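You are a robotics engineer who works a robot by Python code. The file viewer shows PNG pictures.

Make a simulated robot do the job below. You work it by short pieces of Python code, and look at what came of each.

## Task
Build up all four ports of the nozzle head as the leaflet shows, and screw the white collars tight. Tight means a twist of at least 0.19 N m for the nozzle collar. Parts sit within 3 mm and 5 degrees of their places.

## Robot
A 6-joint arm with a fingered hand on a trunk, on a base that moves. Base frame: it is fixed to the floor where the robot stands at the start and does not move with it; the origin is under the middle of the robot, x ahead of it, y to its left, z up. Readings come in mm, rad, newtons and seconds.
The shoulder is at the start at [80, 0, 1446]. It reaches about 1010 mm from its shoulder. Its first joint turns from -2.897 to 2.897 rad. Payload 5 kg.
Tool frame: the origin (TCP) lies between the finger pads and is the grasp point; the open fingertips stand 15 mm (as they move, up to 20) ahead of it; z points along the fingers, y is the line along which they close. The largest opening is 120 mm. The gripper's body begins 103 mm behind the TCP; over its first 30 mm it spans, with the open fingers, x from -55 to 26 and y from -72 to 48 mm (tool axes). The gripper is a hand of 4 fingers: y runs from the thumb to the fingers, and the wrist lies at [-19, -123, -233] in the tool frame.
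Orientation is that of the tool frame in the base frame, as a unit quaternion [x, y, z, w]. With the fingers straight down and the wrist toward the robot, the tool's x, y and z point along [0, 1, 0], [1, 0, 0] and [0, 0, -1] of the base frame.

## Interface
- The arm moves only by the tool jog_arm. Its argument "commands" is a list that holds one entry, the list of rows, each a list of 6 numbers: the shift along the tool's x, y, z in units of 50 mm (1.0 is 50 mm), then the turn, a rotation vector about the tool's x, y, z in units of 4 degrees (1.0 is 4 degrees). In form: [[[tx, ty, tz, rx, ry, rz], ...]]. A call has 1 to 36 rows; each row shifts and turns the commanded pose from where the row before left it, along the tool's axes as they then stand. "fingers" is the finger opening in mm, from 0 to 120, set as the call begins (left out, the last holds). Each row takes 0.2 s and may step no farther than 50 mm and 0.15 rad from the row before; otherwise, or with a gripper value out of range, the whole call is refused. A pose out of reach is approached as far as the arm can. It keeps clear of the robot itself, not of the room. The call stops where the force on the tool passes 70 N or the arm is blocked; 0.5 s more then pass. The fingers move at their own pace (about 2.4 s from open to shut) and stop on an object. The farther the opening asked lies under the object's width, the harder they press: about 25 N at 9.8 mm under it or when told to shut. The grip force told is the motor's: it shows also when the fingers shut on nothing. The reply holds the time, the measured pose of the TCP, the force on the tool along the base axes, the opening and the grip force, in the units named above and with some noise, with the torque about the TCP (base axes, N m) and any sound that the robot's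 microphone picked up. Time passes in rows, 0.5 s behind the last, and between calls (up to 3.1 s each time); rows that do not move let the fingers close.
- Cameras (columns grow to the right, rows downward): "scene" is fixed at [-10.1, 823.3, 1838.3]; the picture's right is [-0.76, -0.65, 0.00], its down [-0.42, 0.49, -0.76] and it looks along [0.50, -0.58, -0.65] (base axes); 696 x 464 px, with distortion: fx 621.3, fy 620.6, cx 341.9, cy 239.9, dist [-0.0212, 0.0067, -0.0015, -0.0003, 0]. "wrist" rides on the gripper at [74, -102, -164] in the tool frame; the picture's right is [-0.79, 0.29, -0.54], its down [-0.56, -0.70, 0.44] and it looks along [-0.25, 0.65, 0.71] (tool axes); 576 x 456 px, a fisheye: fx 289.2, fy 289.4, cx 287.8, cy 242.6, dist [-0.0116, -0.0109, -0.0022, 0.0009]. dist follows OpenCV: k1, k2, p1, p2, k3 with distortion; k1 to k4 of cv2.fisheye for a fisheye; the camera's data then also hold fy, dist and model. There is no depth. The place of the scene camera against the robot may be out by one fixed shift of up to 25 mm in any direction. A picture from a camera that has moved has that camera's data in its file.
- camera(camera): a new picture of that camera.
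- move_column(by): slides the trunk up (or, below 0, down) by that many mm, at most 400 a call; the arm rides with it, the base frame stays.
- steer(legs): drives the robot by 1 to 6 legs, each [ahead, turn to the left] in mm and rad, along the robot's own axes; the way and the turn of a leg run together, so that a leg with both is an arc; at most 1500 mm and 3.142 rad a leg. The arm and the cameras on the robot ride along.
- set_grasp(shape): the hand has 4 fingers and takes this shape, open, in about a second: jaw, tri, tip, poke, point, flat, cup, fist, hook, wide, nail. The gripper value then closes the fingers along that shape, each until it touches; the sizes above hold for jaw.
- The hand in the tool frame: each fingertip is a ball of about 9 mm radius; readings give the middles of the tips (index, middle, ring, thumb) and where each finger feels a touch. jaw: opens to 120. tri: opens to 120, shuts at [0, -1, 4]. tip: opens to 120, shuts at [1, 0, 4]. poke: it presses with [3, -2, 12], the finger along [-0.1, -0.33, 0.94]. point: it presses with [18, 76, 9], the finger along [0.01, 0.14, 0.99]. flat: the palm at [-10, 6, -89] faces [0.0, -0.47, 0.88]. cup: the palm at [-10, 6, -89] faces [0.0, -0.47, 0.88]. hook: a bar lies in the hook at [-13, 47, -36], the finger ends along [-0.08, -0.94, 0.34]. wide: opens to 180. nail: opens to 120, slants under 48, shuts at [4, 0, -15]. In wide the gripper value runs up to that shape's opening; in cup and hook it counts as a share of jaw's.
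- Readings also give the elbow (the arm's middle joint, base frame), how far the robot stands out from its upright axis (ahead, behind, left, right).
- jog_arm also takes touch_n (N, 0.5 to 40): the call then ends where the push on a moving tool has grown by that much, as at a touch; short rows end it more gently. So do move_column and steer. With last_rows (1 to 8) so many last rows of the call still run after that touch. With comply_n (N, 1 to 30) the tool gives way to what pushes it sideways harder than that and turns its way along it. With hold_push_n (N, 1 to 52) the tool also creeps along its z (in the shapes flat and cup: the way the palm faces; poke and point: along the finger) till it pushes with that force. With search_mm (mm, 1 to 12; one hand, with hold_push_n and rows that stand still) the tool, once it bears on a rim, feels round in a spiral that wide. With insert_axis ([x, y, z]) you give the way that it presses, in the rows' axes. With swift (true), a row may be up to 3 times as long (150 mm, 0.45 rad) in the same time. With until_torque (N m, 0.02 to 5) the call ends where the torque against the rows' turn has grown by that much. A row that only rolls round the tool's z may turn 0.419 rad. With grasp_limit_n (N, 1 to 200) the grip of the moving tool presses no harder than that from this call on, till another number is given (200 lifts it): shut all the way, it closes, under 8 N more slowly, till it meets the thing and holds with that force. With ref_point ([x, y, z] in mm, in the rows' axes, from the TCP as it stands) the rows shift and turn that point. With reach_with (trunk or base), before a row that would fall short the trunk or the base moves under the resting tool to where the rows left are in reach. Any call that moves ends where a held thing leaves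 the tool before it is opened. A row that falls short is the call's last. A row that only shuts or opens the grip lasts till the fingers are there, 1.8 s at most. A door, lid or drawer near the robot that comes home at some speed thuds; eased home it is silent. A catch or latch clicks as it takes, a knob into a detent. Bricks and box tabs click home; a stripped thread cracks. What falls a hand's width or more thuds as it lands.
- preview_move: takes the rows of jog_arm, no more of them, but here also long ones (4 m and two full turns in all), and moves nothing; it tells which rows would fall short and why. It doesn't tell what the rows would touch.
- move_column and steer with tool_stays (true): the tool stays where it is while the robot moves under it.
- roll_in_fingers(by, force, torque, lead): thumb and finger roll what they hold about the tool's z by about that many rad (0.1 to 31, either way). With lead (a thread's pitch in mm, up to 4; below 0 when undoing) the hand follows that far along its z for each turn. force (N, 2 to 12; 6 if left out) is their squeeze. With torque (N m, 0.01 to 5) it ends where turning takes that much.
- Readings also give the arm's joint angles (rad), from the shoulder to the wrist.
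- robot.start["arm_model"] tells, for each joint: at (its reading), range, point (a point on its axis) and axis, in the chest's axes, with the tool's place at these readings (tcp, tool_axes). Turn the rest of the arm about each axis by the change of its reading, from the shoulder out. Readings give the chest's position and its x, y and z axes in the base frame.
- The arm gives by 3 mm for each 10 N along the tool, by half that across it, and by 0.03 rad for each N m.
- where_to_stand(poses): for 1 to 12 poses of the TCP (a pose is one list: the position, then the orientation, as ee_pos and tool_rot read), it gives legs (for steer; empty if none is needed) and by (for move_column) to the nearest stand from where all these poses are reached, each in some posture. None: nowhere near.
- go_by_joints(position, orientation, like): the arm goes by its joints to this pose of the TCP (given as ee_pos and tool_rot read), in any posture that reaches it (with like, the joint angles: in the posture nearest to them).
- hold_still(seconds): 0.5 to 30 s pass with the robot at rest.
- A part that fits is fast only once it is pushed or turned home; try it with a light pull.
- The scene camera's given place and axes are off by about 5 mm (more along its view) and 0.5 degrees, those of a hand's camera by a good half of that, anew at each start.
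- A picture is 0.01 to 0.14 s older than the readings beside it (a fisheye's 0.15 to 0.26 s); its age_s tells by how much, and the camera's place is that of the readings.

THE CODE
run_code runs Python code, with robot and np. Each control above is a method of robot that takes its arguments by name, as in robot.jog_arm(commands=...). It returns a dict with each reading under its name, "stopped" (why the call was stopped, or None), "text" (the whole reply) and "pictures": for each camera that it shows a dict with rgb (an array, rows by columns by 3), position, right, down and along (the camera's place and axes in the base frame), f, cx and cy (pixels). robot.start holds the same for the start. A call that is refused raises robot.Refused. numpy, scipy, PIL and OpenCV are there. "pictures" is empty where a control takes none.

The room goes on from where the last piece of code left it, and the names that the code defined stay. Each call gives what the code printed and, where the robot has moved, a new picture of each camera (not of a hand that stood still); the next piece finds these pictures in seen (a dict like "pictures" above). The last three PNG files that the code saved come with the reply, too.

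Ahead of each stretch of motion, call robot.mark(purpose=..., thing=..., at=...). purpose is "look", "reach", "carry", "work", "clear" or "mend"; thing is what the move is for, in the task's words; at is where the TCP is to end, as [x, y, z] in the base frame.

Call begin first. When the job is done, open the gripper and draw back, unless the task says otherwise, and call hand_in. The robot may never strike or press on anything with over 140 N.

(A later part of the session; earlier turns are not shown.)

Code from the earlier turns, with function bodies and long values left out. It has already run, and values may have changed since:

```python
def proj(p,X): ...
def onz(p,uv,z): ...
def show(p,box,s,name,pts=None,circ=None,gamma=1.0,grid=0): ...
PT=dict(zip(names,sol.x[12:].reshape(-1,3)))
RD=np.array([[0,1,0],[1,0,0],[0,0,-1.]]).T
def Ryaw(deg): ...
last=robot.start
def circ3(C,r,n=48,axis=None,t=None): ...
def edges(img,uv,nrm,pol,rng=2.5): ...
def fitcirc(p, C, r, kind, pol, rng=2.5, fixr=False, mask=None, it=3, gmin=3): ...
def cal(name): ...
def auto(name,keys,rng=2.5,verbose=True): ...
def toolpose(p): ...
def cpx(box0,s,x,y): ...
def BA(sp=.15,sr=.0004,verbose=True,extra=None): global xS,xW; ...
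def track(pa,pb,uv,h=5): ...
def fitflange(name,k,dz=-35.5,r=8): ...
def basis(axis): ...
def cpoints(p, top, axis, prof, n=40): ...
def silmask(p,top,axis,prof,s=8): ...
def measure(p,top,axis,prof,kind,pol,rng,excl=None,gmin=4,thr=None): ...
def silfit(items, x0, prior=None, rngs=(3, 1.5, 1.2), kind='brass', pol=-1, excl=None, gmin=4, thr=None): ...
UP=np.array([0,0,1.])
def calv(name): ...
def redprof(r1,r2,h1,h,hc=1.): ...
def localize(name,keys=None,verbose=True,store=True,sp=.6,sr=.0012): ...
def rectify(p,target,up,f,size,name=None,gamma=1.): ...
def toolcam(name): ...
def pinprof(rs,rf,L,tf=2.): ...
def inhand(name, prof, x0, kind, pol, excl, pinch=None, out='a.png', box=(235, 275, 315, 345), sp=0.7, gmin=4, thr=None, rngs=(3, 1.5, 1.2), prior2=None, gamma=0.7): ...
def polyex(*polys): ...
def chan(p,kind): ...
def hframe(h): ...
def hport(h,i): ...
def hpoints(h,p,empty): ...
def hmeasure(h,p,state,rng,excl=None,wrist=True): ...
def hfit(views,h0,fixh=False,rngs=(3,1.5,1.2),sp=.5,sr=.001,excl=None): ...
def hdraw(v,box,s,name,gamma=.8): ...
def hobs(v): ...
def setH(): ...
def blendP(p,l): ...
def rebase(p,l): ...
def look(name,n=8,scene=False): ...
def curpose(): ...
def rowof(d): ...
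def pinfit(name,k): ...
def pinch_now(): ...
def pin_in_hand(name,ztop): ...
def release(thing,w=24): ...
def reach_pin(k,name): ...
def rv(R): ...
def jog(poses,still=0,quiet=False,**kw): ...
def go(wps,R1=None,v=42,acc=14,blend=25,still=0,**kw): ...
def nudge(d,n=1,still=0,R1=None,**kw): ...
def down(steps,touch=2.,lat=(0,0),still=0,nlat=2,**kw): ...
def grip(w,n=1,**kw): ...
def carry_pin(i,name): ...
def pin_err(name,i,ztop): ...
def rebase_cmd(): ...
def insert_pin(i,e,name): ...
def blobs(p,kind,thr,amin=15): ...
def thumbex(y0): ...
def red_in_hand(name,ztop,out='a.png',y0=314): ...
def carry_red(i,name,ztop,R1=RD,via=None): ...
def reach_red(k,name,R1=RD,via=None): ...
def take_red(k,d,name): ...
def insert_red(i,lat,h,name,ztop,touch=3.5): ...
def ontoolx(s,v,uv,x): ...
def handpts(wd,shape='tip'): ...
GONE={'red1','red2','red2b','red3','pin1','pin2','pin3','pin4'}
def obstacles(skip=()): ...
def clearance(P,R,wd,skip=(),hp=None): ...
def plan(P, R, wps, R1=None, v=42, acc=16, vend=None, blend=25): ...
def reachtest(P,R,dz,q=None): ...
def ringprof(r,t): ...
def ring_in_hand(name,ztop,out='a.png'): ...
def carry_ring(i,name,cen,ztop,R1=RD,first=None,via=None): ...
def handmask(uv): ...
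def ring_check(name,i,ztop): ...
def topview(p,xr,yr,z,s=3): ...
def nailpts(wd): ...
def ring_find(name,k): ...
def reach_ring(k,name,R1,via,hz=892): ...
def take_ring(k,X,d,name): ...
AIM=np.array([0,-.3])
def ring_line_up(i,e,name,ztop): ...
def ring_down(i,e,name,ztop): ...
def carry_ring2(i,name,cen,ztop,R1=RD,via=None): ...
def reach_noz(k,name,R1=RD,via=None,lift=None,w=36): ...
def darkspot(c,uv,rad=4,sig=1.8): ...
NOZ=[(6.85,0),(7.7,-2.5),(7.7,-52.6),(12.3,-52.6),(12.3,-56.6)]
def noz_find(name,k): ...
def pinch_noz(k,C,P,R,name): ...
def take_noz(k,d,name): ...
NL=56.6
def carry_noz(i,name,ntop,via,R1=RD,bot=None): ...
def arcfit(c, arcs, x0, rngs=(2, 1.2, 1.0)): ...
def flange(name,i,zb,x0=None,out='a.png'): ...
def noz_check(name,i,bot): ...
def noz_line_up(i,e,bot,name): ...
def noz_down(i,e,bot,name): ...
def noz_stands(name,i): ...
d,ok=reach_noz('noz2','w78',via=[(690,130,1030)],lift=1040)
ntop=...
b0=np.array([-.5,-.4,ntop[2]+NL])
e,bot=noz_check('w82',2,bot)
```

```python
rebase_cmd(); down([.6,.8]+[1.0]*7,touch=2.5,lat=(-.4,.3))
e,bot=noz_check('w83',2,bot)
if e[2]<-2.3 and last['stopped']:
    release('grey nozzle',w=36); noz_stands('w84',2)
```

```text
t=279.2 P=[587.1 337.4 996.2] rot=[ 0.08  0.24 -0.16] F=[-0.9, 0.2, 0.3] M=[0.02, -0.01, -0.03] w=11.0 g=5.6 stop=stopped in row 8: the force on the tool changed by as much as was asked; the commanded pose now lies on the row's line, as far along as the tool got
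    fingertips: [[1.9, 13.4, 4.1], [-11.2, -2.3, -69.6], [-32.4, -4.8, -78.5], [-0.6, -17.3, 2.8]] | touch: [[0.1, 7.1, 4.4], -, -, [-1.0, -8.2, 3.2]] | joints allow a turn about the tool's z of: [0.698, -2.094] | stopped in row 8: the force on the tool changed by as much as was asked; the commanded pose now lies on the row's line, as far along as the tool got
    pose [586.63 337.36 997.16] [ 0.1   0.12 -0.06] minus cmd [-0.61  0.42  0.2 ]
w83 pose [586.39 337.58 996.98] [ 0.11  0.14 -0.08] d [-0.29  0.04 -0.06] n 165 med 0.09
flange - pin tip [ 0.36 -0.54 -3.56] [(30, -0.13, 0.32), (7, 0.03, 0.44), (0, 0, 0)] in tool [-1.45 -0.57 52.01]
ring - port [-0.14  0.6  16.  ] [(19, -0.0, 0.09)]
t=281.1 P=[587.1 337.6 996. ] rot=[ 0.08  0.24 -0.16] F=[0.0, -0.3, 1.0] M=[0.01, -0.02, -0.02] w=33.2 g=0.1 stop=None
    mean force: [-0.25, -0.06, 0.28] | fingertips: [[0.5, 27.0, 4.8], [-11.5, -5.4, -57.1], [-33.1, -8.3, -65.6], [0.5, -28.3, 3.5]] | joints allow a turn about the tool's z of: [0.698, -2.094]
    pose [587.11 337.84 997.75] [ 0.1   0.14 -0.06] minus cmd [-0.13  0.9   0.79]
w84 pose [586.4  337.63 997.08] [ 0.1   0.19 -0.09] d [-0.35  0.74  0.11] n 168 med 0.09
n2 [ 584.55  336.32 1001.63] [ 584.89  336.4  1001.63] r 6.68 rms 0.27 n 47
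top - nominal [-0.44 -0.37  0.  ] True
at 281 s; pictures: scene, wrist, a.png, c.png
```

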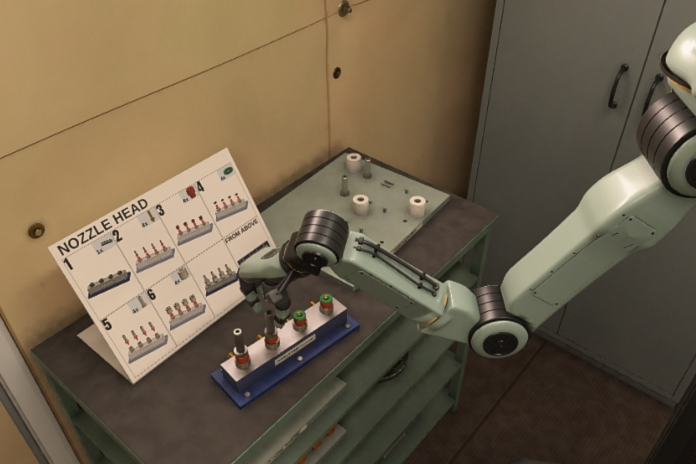

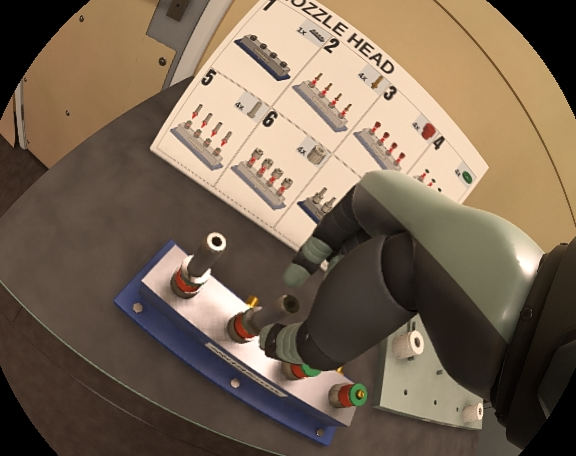

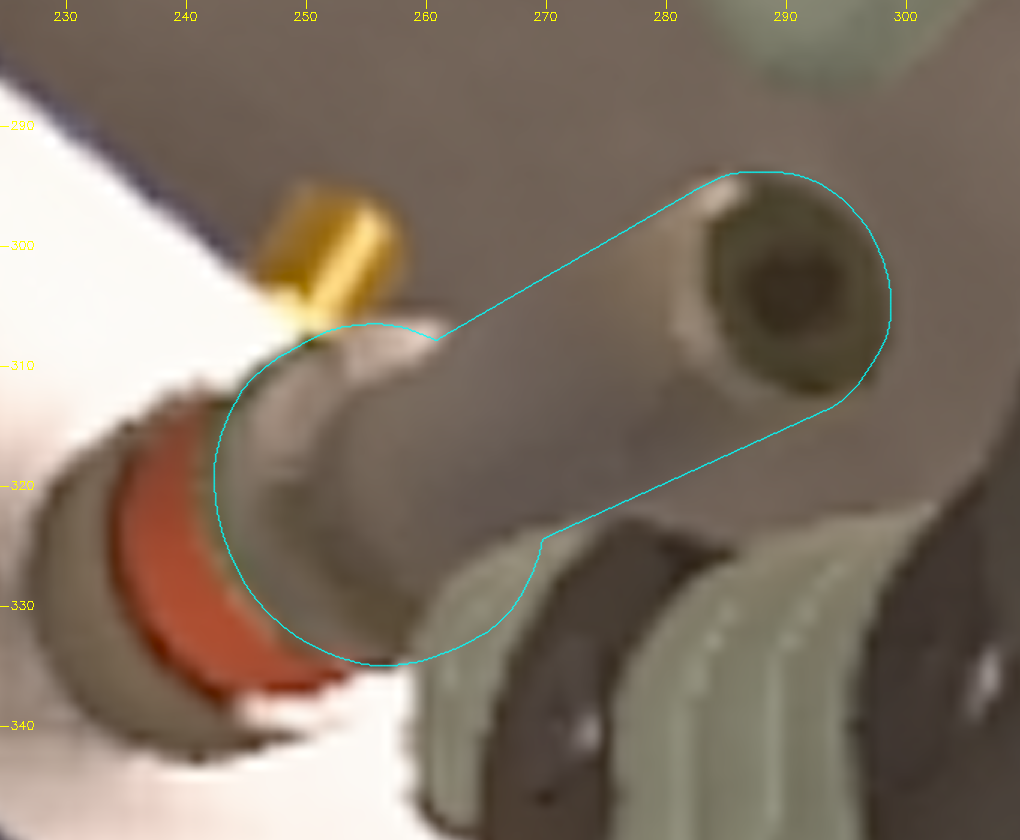

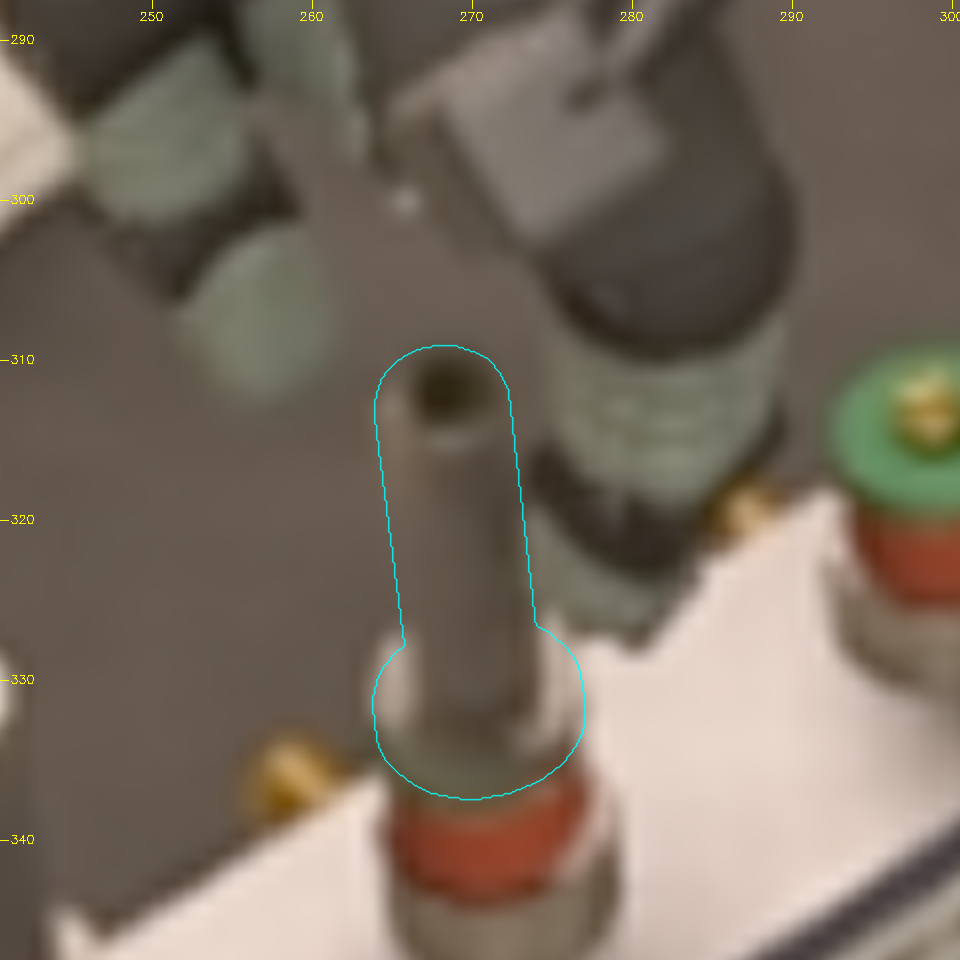

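```python
NTOP=np.array([-.3,-.6,-4.5])
print(clearance(PT['noz3']-RD@NTOP,RD,37,skip=('noz3',)),[ (y,clearance(PT['noz4']-Ryaw(y)@NTOP,Ryaw(y),w,skip=('noz4','noz3'))) for y in (-25,0,15) for w in (30,37)])
d,ok=reach_noz('noz3','w85',via=[(690,80,1030)],lift=1040); print(d,ok)
if ok: ntop=take_noz('noz3',d,'w86')
```

```text
('colB', np.float64(30.1)) [(-25, ('colD', np.float64(5.0))), (-25, ('colD', np.float64(3.2))), (0, ('colD', np.float64(4.0))), (0, ('colD', np.float64(2.1))), (15, ('colD', np.float64(6.4))), (15, ('colD', np.float64(4.4)))]
t=285.6 P=[ 817.  -159.8  948.6] rot=[-0.08  0.24  0.  ] F=[0.2, 0.2, -0.2] M=[-0.02, 0.01, -0.02] w=33.2 g=0.1 stop=None
    mean force: [0.13, -0.01, -0.18] | fingertips: [[0.5, 27.0, 4.8], [-11.7, -3.0, -55.7], [-33.1, -8.3, -65.6], [0.5, -28.3, 3.5]] | joints allow a turn about the tool's z of: [1.571, -0.698]
    pose [ 817.19 -158.9   950.49] [-0.16  0.05  0.03] minus cmd [-1.81 -2.   -0.21]
w85 loc [ 816.49 -158.92  950.29] [-0.16  0.1   0.02] n 1 rms 0.02
noz3 [ 817.51 -156.91  936.4 ] [ 817.76 -156.68  936.4 ] r 6.73 rms 0.30 n 48
nozzle in tool [ 2.28  1.29 13.88] True
[  1.86   2.54 -18.39] True
t=286.6 P=[ 817.9 -156.   930.9] rot=[-0.08  0.24  0.  ] F=[0.1, -0.2, -0.7] M=[0.0, -0.02, 0.01] w=33.2 g=0.0 stop=None
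    mean force: [-0.07, 0.31, 0.7] | fingertips: [[0.5, 27.0, 4.8], [-11.7, -3.0, -55.7], [-33.1, -8.3, -65.6], [0.5, -28.3, 3.5]] | joints allow a turn about the tool's z of: [1.396, -0.698]
    pose [ 819.   -156.01  932.49] [-0.07  0.08 -0.01] minus cmd [-0.51  0.35  0.49]
w86 loc [ 818.56 -155.76  932.3 ] [-0.05  0.11 -0.01] n 1 rms 0.02
noz3 [ 816.68 -157.58  936.4 ] [ 817.54 -156.88  936.4 ] r 6.67 rms 0.32 n 48
nozzle in tool [-1.13 -1.03 -4.1 ] True
t=288.8 P=[ 817.9 -156.1  930.8] rot=[-0.08  0.24  0.  ] F=[-0.3, -0.1, 0.5] M=[0.02, 0.01, 0.03] w=7.6 g=6.2 stop=None
    mean force: [0.27, -0.02, 0.15] | fingertips: [[3.3, 12.1, 6.0], [-10.9, -4.1, -67.2], [-33.0, -6.3, -76.1], [-0.5, -16.5, 3.3]] | touch: [[0.2, 6.6, 4.9], -, -, [-0.6, -8.7, 4.4]] | joints allow a turn about the tool's z of: [1.396, -0.698]
    pose [ 819.39 -156.22  932.94] [-0.07  0.05 -0.03] minus cmd [0.28 0.88 0.94]
w86g loc [ 818.79 -155.66  932.57] [-0.05  0.08 -0.03] n 1 rms 0.02
noz3 [ 818.92 -156.06  936.4 ] [ 817.57 -157.16  936.4 ] r 6.46 rms 0.38 n 28
top in tool [-1.5  -1.22 -3.83] before [-1.22 -1.26 -3.83] pinch [ 0.6  -1.62  4.65]
Traceback (most recent call last):
  File "code121", line 4, in <module>
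    if ok: ntop=take_noz('noz3',d,'w86')
                ~~~~~~~~^^^^^^^^^^^^^^^^
  File "code111", line 17, in take_noz
    return pinch_noz(k,C,P,R,name)
  File "code111", line 10, in pinch_noz
    assert last['gripper_force']>3 and last['width']>9
           ^^^^^^^^^^^^^^^^^^^^^^^^^^^^^^^^^^^^^^^^^^^
AssertionError
at 289 s; pictures: scene, wrist, a.png, b.png
```

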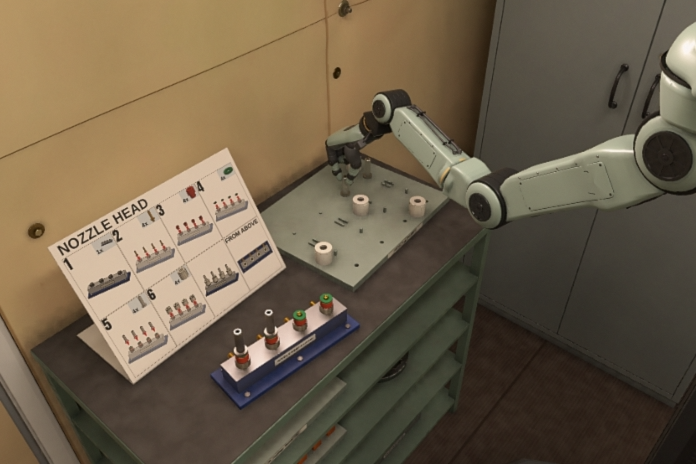

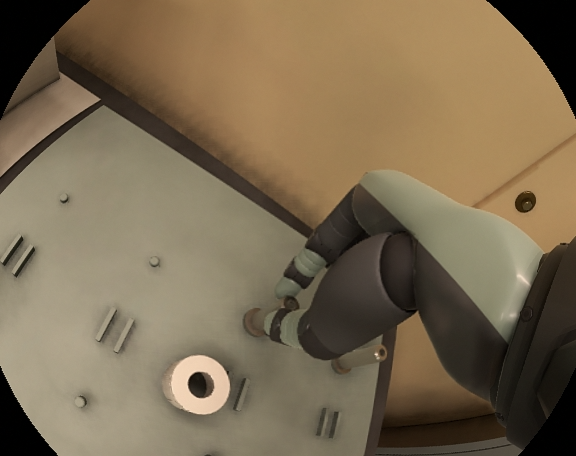

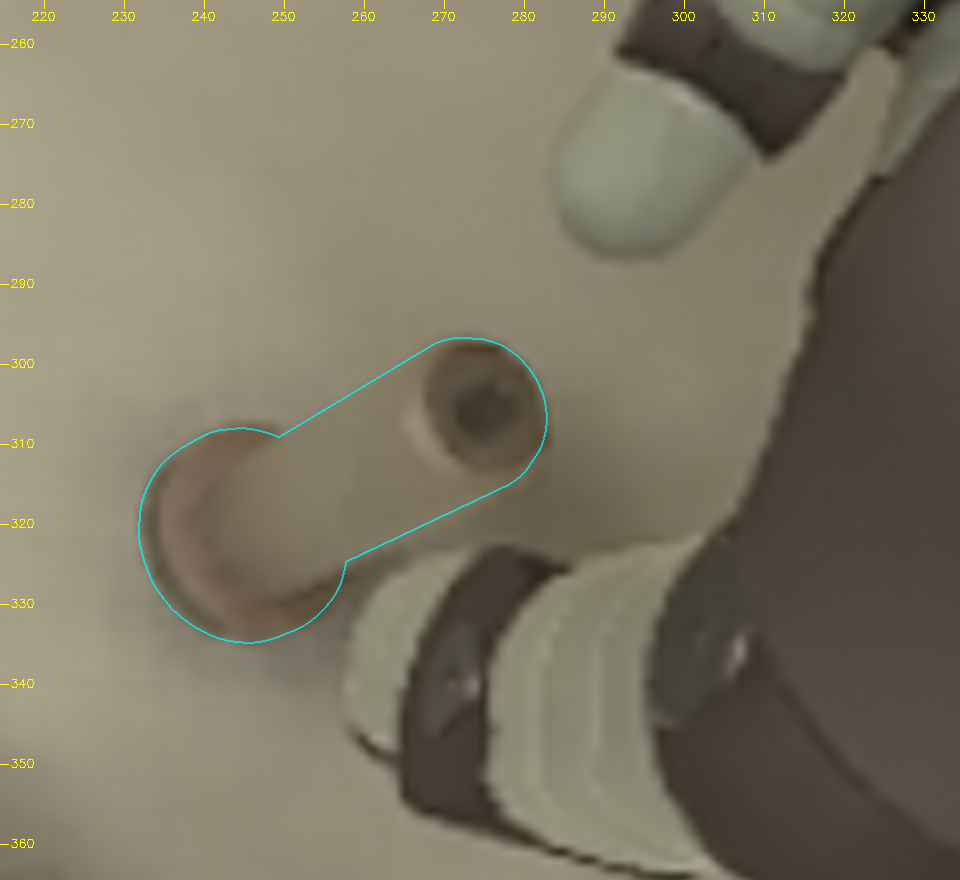

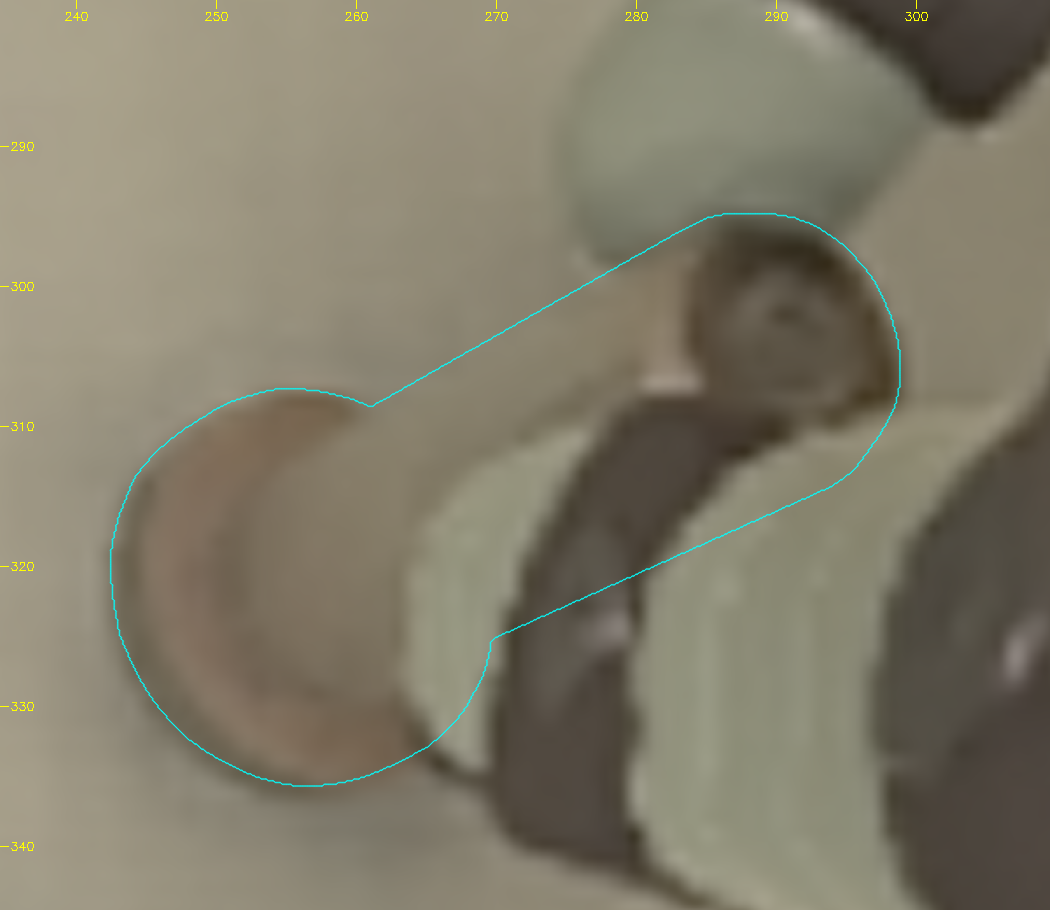

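```python
ntop=np.array([-1.5,-1.22,-3.83])
def pinch_noz(k,C,P,R,name):
    e=R.T@(C-P); c=e-NTOP; c[2]=0 if abs(c[2])<2.5 else c[2]
    nudge(R@c*.9,n=1,still=5,fingers=0,grasp_limit_n=6)
    look(name+'g',scene=True); P,R=localize(name+'g',sp=.35,sr=.001); C2,ok=noz_find(name+'g',k); print('top in tool',R.T@(C2-P),'before',R.T@(C-P),'pinch',pinch_now())
    show(calv(name+'g'),(235,280,310,345),14,'b.png',circ=[silmask(calv(name+'g'),C2,UP,NOZ)[1]],grid=10,gamma=.7)
    return (R.T@(C2-P))
def noz_line_up(i,e,bot,name):
    h=e[2]-2.8
    n=max(2,int(round(h/2))); rebase_cmd(); down([h/n]*n,touch=None,lat=(AIM-e[:2])*.8-[0.2,.2],still=3)
    return noz_check(name,i,bot)
GONE.add('noz3'); b0=np.array([-1.2,-1.4,ntop[2]+NL])
carry_noz(1,'w87',ntop,[(700,70,1026)],bot=b0)
e,bot=flange('w87',1,b0[2],x0=b0)
if np.linalg.norm(e[:2])<4 and 4.5<e[2]<11 and last['width']>5: e,bot=noz_line_up(1,e,bot,'w88')
```

```text
t=293.3 P=[ 576.8  270.5 1005.9] rot=[-0.08  0.24  0.  ] F=[-0.3, -0.3, -1.3] M=[0.01, -0.03, 0.0] w=7.2 g=6.2 stop=None
    mean force: [-0.03, -0.24, -1.06] | fingertips: [[3.3, 12.1, 6.0], [-10.9, -2.9, -70.2], [-33.6, -4.6, -77.9], [-0.7, -17.0, 4.0]] | touch: [[1.6, 5.7, 5.1], -, -, [-0.9, -9.5, 4.1]] | joints allow a turn about the tool's z of: [0.698, -1.745]
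    pose [ 577.98  271.1  1007.47] [-0.17  0.13 -0.05] minus cmd [-0.04  0.82 -0.63]
w87 pose [ 577.75  270.96 1007.45] [-0.18  0.14 -0.04] d [ 0.04  0.23 -0.1 ] n 174 med 0.11
nominal bottom - pin tip [0.49 0.22 6.16]
flange - pin tip [-0.05  0.68  6.16] [(30, -0.08, 0.4), (8, 0.42, 0.44), (18, -0.06, 0.35)] in tool [-0.74 -1.94 52.77]
ring - port [-1.07 -0.37 16.  ] [(20, 0.0, 0.05)]
t=294.4 P=[ 577.1  268.8 1002.4] rot=[-0.08  0.24  0.  ] F=[0.6, 0.9, -1.2] M=[-0.01, 0.01, -0.01] w=6.8 g=5.9 stop=None
    mean force: [0.33, 0.06, -1.16] | fingertips: [[3.3, 12.1, 6.0], [-10.9, -2.9, -70.2], [-33.6, -4.6, -77.9], [2.4, -17.0, 4.4]] | touch: [[1.6, 6.0, 5.7], -, -, [-0.2, -8.1, 3.1]] | joints allow a turn about the tool's z of: [0.698, -1.745]
    pose [ 578.24  269.87 1003.85] [-0.16 -0.02 -0.02] minus cmd [-0.03 -0.25 -0.17]
w88 pose [ 577.8   269.86 1003.84] [-0.16  0.01 -0.01] d [-0.07  0.23 -0.26] n 173 med 0.10
flange - pin tip [-0.04  0.5   2.54] [(23, -0.06, 0.44), (3, 0.58, 0.38), (15, -0.05, 0.24)] in tool [ 0.16 -2.1  52.77]
ring - port [-1.11 -0.06 16.  ] [(20, 0.0, 0.07)]
at 294 s; pictures: scene, wrist, c.png, a.png
```

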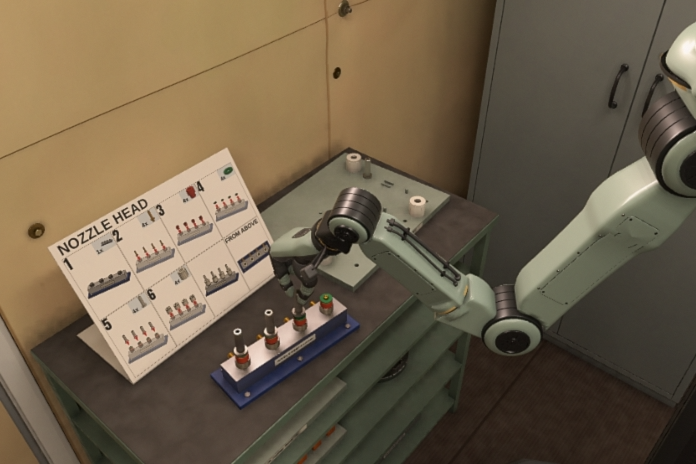

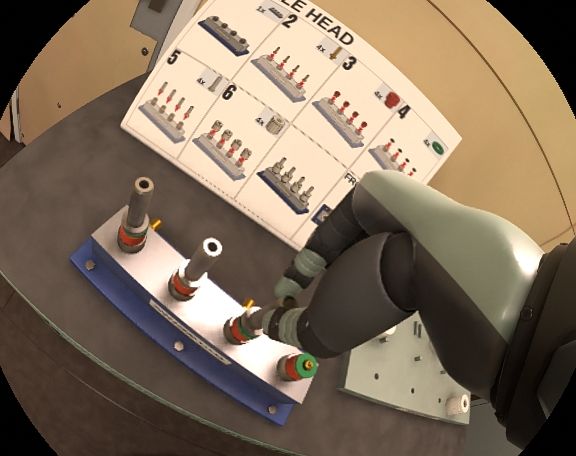

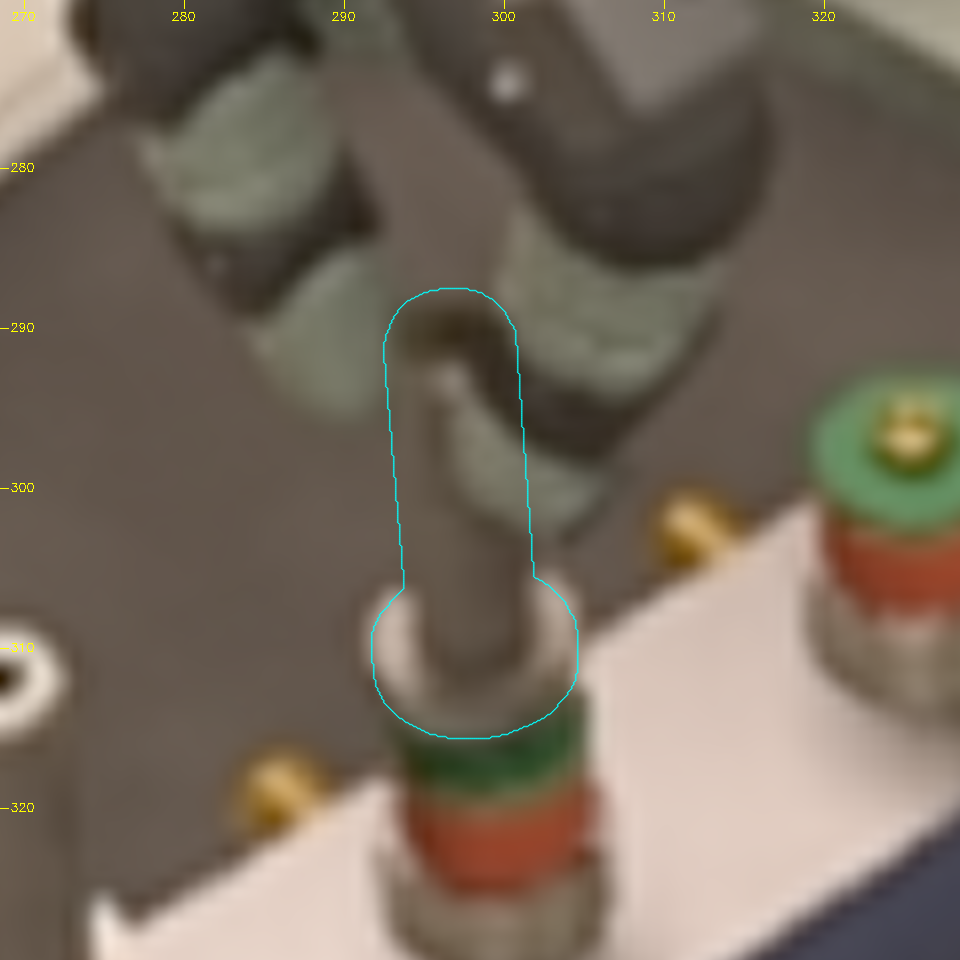

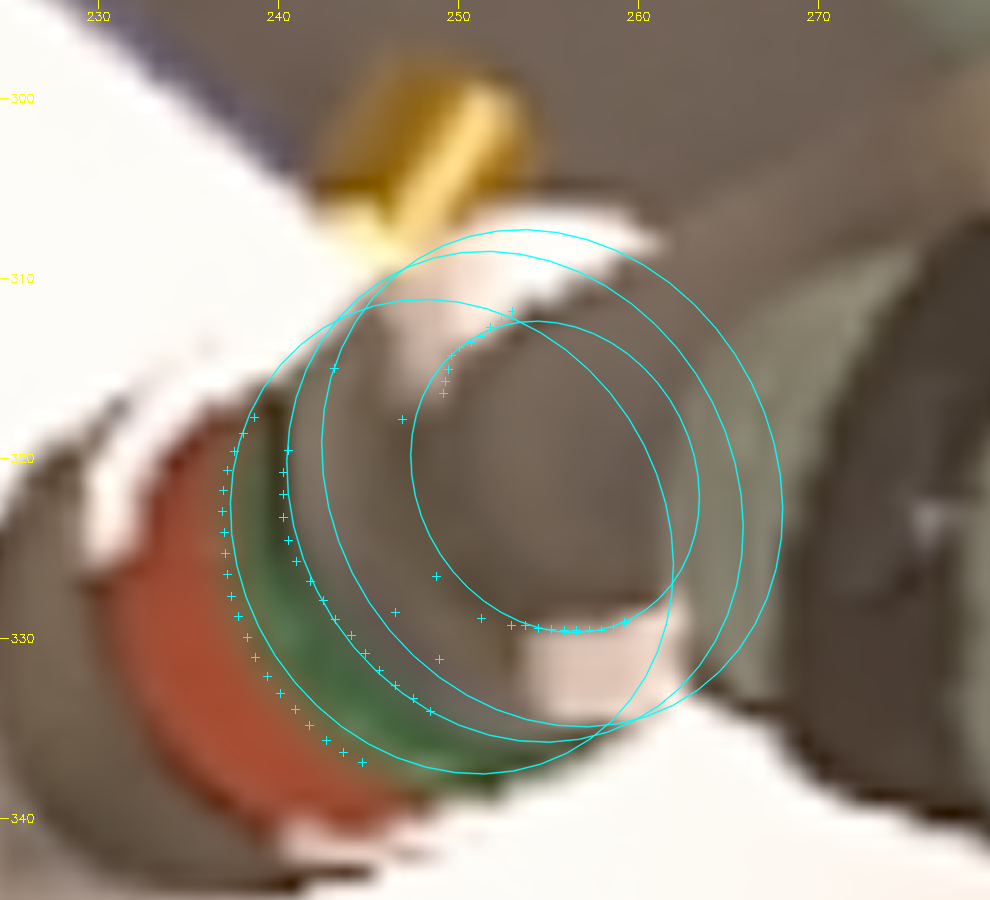

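```python
rebase_cmd(); down([.7,.8]+[1.0]*9,touch=2.5,lat=(-.6,-1.1))
e,bot=noz_check('w89',1,bot)
if e[2]<-2.3 and last['stopped']:
    release('grey nozzle',w=33); noz_stands('w90',1)
```

```text
t=297.2 P=[576.7 269.  995.7] rot=[-0.08  0.08  0.  ] F=[-0.3, -0.5, 1.4] M=[0.0, 0.02, 0.01] w=7.5 g=6.0 stop=stopped in row 11: the force on the tool changed by as much as was asked; the commanded pose now lies on the row's line, as far along as the tool got
    fingertips: [[3.4, 12.0, 5.1], [-10.9, -2.9, -70.2], [-33.6, -4.6, -77.9], [0.9, -16.4, 3.6]] | touch: [[1.4, 6.4, 5.0], -, -, [-1.4, -8.5, 3.6]] | joints allow a turn about the tool's z of: [0.698, -1.745] | stopped in row 11: the force on the tool changed by as much as was asked; the commanded pose now lies on the row's line, as far along as the tool got
    pose [577.79 268.77 997.57] [-0.15 -0.03 -0.04] minus cmd [-0.3  0.   0.2]
w89 pose [577.43 269.13 997.59] [-0.13  0.01 -0.01] d [-0.23  0.03 -0.33] n 173 med 0.10
flange - pin tip [ 0.81 -1.8  -3.71] [(33, -0.14, 0.28), (15, -0.13, 0.32), (17, 0.2, 0.23)] in tool [-1.44 -0.89 52.77]
ring - port [-1.07 -0.54 16.  ] [(19, -0.01, 0.13)]
t=299.1 P=[576.7 269.  995.6] rot=[-0.08  0.24  0.  ] F=[-0.1, 1.1, -0.2] M=[-0.03, -0.02, 0.02] w=30.1 g=0.0 stop=None
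    mean force: [0.08, 0.09, 0.12] | fingertips: [[0.7, 26.7, 5.5], [-11.7, -4.5, -57.5], [-33.0, -7.7, -66.1], [-0.2, -26.3, 4.2]] | joints allow a turn about the tool's z of: [0.698, -1.745]
    pose [577.86 268.75 997.52] [-0.15 -0.01 -0.04] minus cmd [-0.23 -0.02  0.15]
w90 pose [577.42 268.83 997.62] [-0.16  0.02 -0.01] d [-0.07  0.17 -0.36] n 174 med 0.11
n1 [ 575.    268.39 1001.63] [ 575.41  268.58 1001.63] r 6.66 rms 0.19 n 48
top - nominal [-0.32 -0.79  0.  ] True
at 299 s; pictures: scene, wrist, a.png, c.png
```

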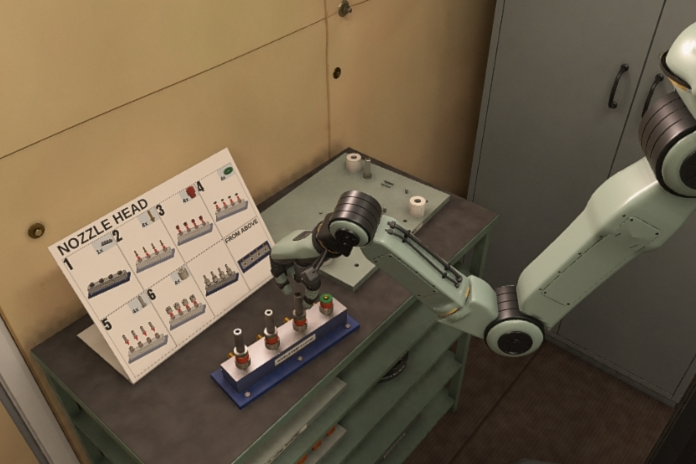

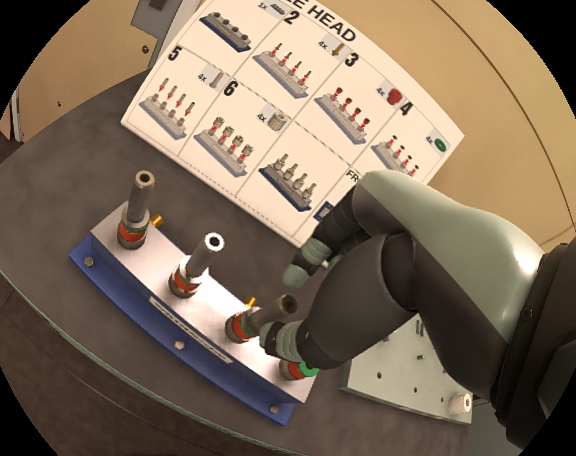

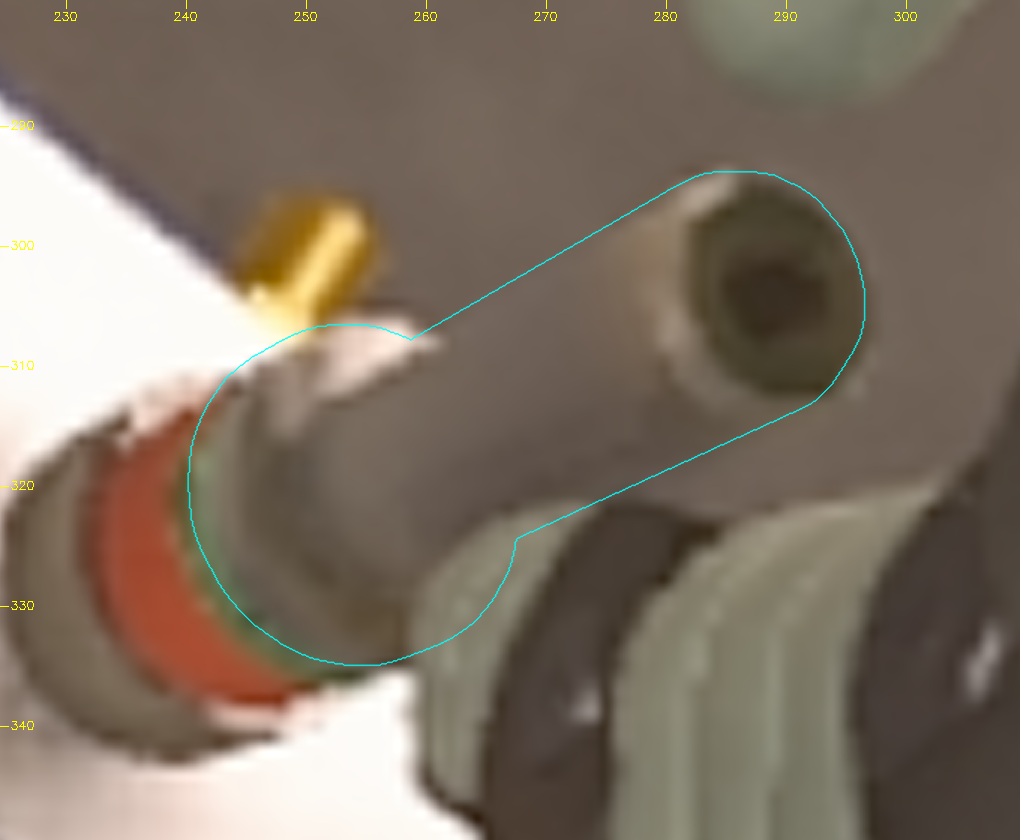

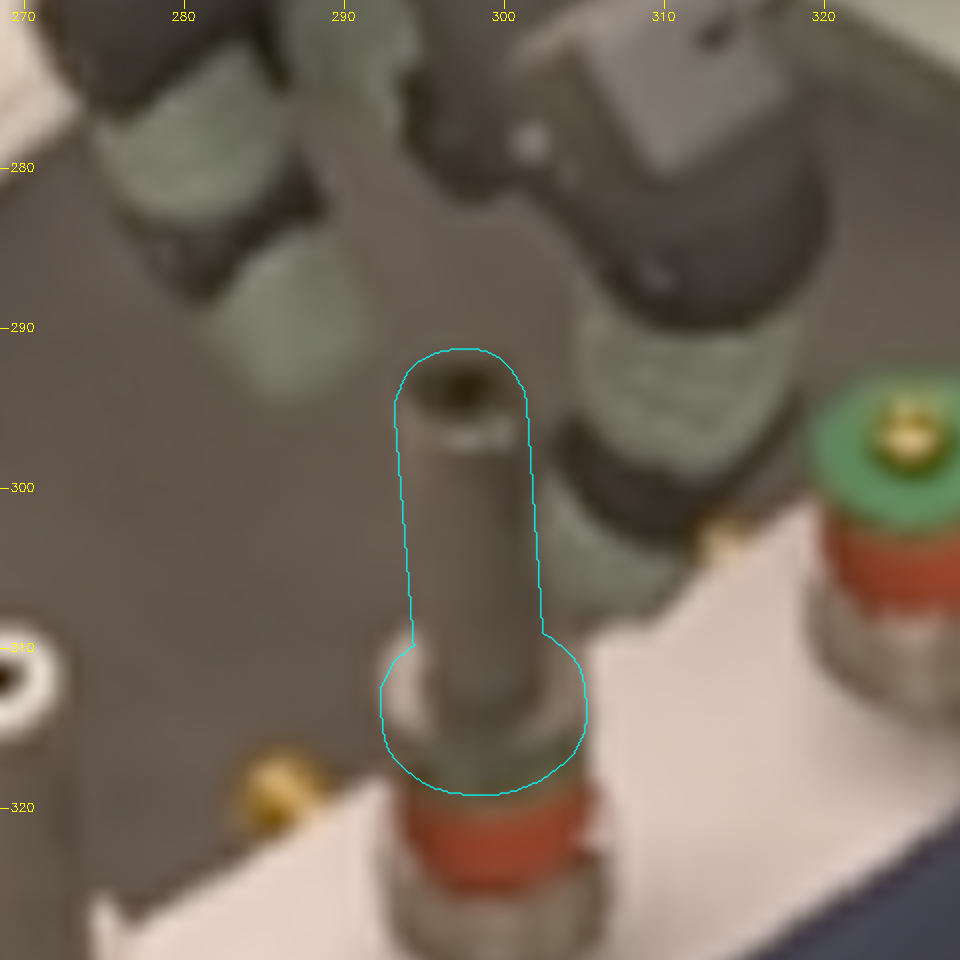

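```python
def noz_find(name,k):
    c=calv(name); u=darkspot(c,proj(c,PT[k])[0],rad=5,sig=3.5); C0=np.ravel(onz(c,u,PT[k][2])); vmax=306+max(0,-last['fingertips'][3][1]-17)*1.35
    f=fitcirc(c,C0,6.7,'G',1,rng=1.5,gmin=2,mask=lambda t,E:E[:,1]<vmax); print(k,C0,f['C'],'r %.2f rms %.2f n %d'%(f['r'],f['rms'],f['n']))
    return f['C'],f['rms']<.5 and f['n']>26 and np.linalg.norm(f['C']-PT[k])<2.5 and abs(f['r']-6.7)<.6
NTOP=np.array([0,-.8,-3.8]); R4=Ryaw(-30)
print(clearance(PT['noz4']-R4@NTOP,R4,33,skip=('noz4',)),reachtest(PT['noz4']-R4@NTOP,R4,-50))
d,ok=reach_noz('noz4','w91',R1=R4,via=[(690,30,1030)],lift=1040,w=33); print(d,ok)
```

```text
('colD', np.float64(5.7)) (array([ 0.33,  0.8 ,  0.  ,  0.96, -0.13, -1.12,  0.21]), np.float64(1.0824947139163419e-12))
t=303.6 P=[ 822.8 -258.3  949.1] rot=[  0.33   0.   -30.  ] F=[0.1, 0.8, -0.4] M=[-0.02, -0.01, -0.04] w=30.2 g=0.1 stop=None
    mean force: [-0.05, -0.08, -0.23] | fingertips: [[-0.5, 25.3, 5.7], [-12.1, -4.4, -56.0], [-33.0, -7.7, -66.1], [-0.2, -26.3, 4.2]] | joints allow a turn about the tool's z of: [0.873, -0.873]
    pose [ 822.86 -258.18  949.46] [  0.25  -0.07 -29.97] minus cmd [-0.83 -0.78 -1.94]
w91 loc [ 822.09 -258.07  948.64] [  0.26  -0.02 -29.98] n 2 rms 0.04
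noz4 [ 822.09 -256.56  936.4 ] [ 822.24 -256.68  936.4 ] r 6.83 rms 0.31 n 45
nozzle in tool [ 1.23 -0.55 12.24] True
[  0.85   0.99 -16.04] True
at 304 s; pictures: scene, wrist, b.png, a.png
```

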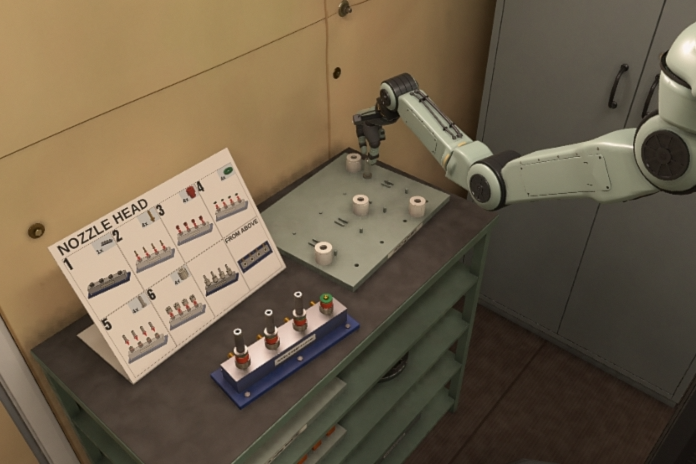

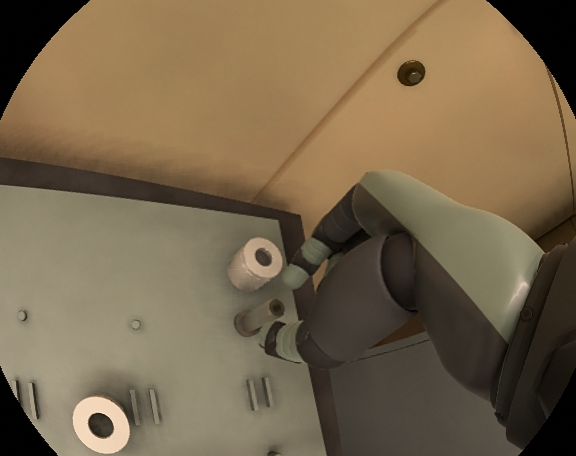

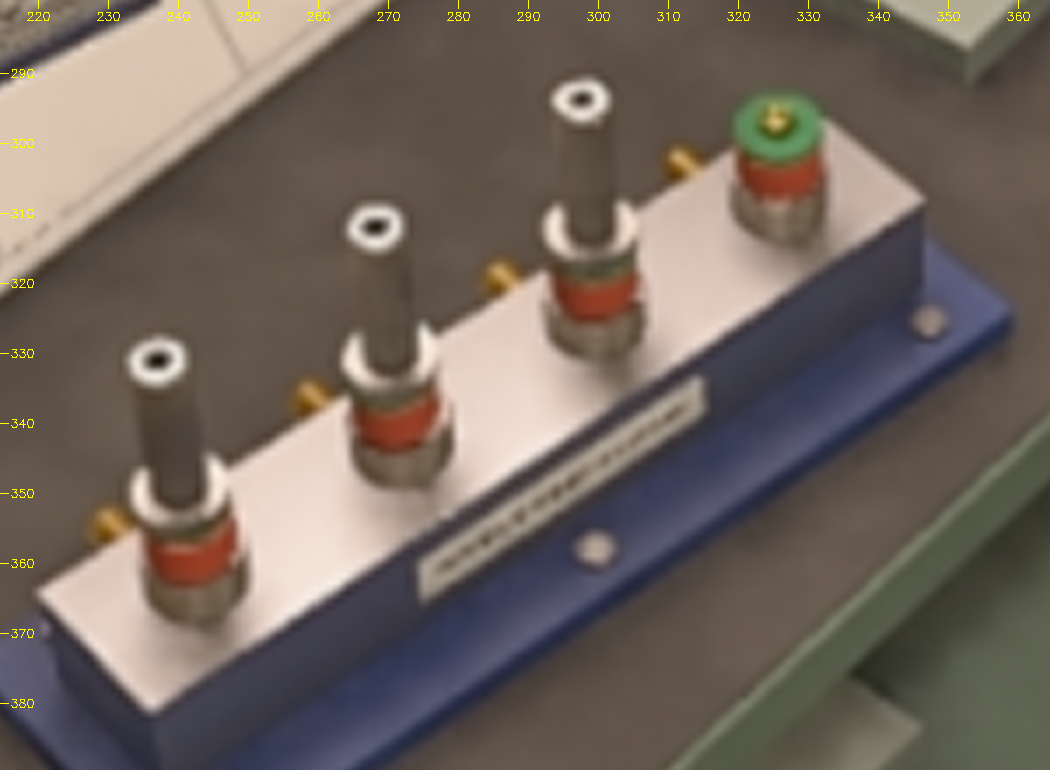

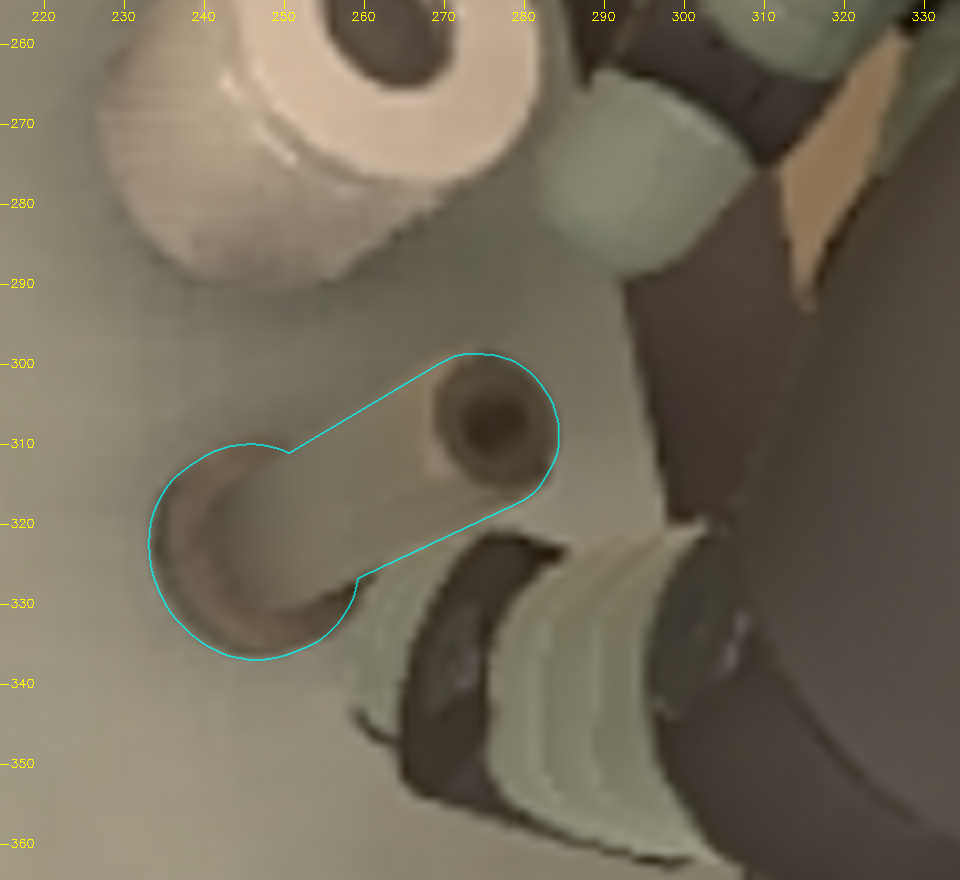

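```python
ntop=take_noz('noz4',d*np.array([.7,.5,1]),'w92')
```

```text
t=304.7 P=[ 822.7 -257.   932.1] rot=[  0.33   0.   -30.  ] F=[0.5, -0.9, 1.0] M=[-0.02, 0.02, 0.0] w=30.2 g=0.1 stop=None
    mean force: [0.43, -0.03, 0.3] | fingertips: [[-0.5, 25.3, 5.7], [-12.1, -4.4, -56.0], [-33.0, -7.7, -66.1], [-0.2, -26.3, 4.2]] | joints allow a turn about the tool's z of: [0.698, -0.873]
    pose [ 823.41 -256.74  932.62] [  0.31  -0.03 -29.88] minus cmd [-0.49  0.94 -0.71]
w92 loc [ 823.24 -256.19  932.62] [  0.34  -0.01 -29.88] n 1 rms 0.02
noz4 [ 822.24 -256.25  936.4 ] [ 822.36 -256.26  936.4 ] r 6.76 rms 0.25 n 48
nozzle in tool [-0.48 -0.73 -3.78] True
t=307.1 P=[ 822.7 -257.   932.2] rot=[  0.33   0.   -30.  ] F=[-0.2, 0.6, -0.7] M=[-0.02, -0.04, -0.04] w=5.6 g=6.2 stop=None
    mean force: [0.42, 0.23, -0.06] | fingertips: [[1.5, 12.2, 6.7], [-11.3, -2.9, -68.6], [-33.3, -6.6, -77.0], [-0.2, -16.5, 3.8]] | touch: [[0.2, 5.8, 5.9], -, -, [-0.9, -9.3, 4.3]] | joints allow a turn about the tool's z of: [0.873, -0.873]
    pose [ 823.7  -256.82  933.18] [  0.31  -0.05 -29.88] minus cmd [-0.04  1.27 -0.14]
w92g loc [ 823.72 -256.1   933.04] [  0.34  -0.04 -29.88] n 1 rms 0.02
noz4 [ 822.07 -255.01  936.4 ] [ 821.06 -256.27  936.4 ] r 6.62 rms 0.39 n 25
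top in tool [-1.45 -2.22 -3.37] before [-0.8  -1.1  -3.37] pinch [ 0.15 -1.95  5.17]
at 307 s; pictures: scene, wrist, b.png
```

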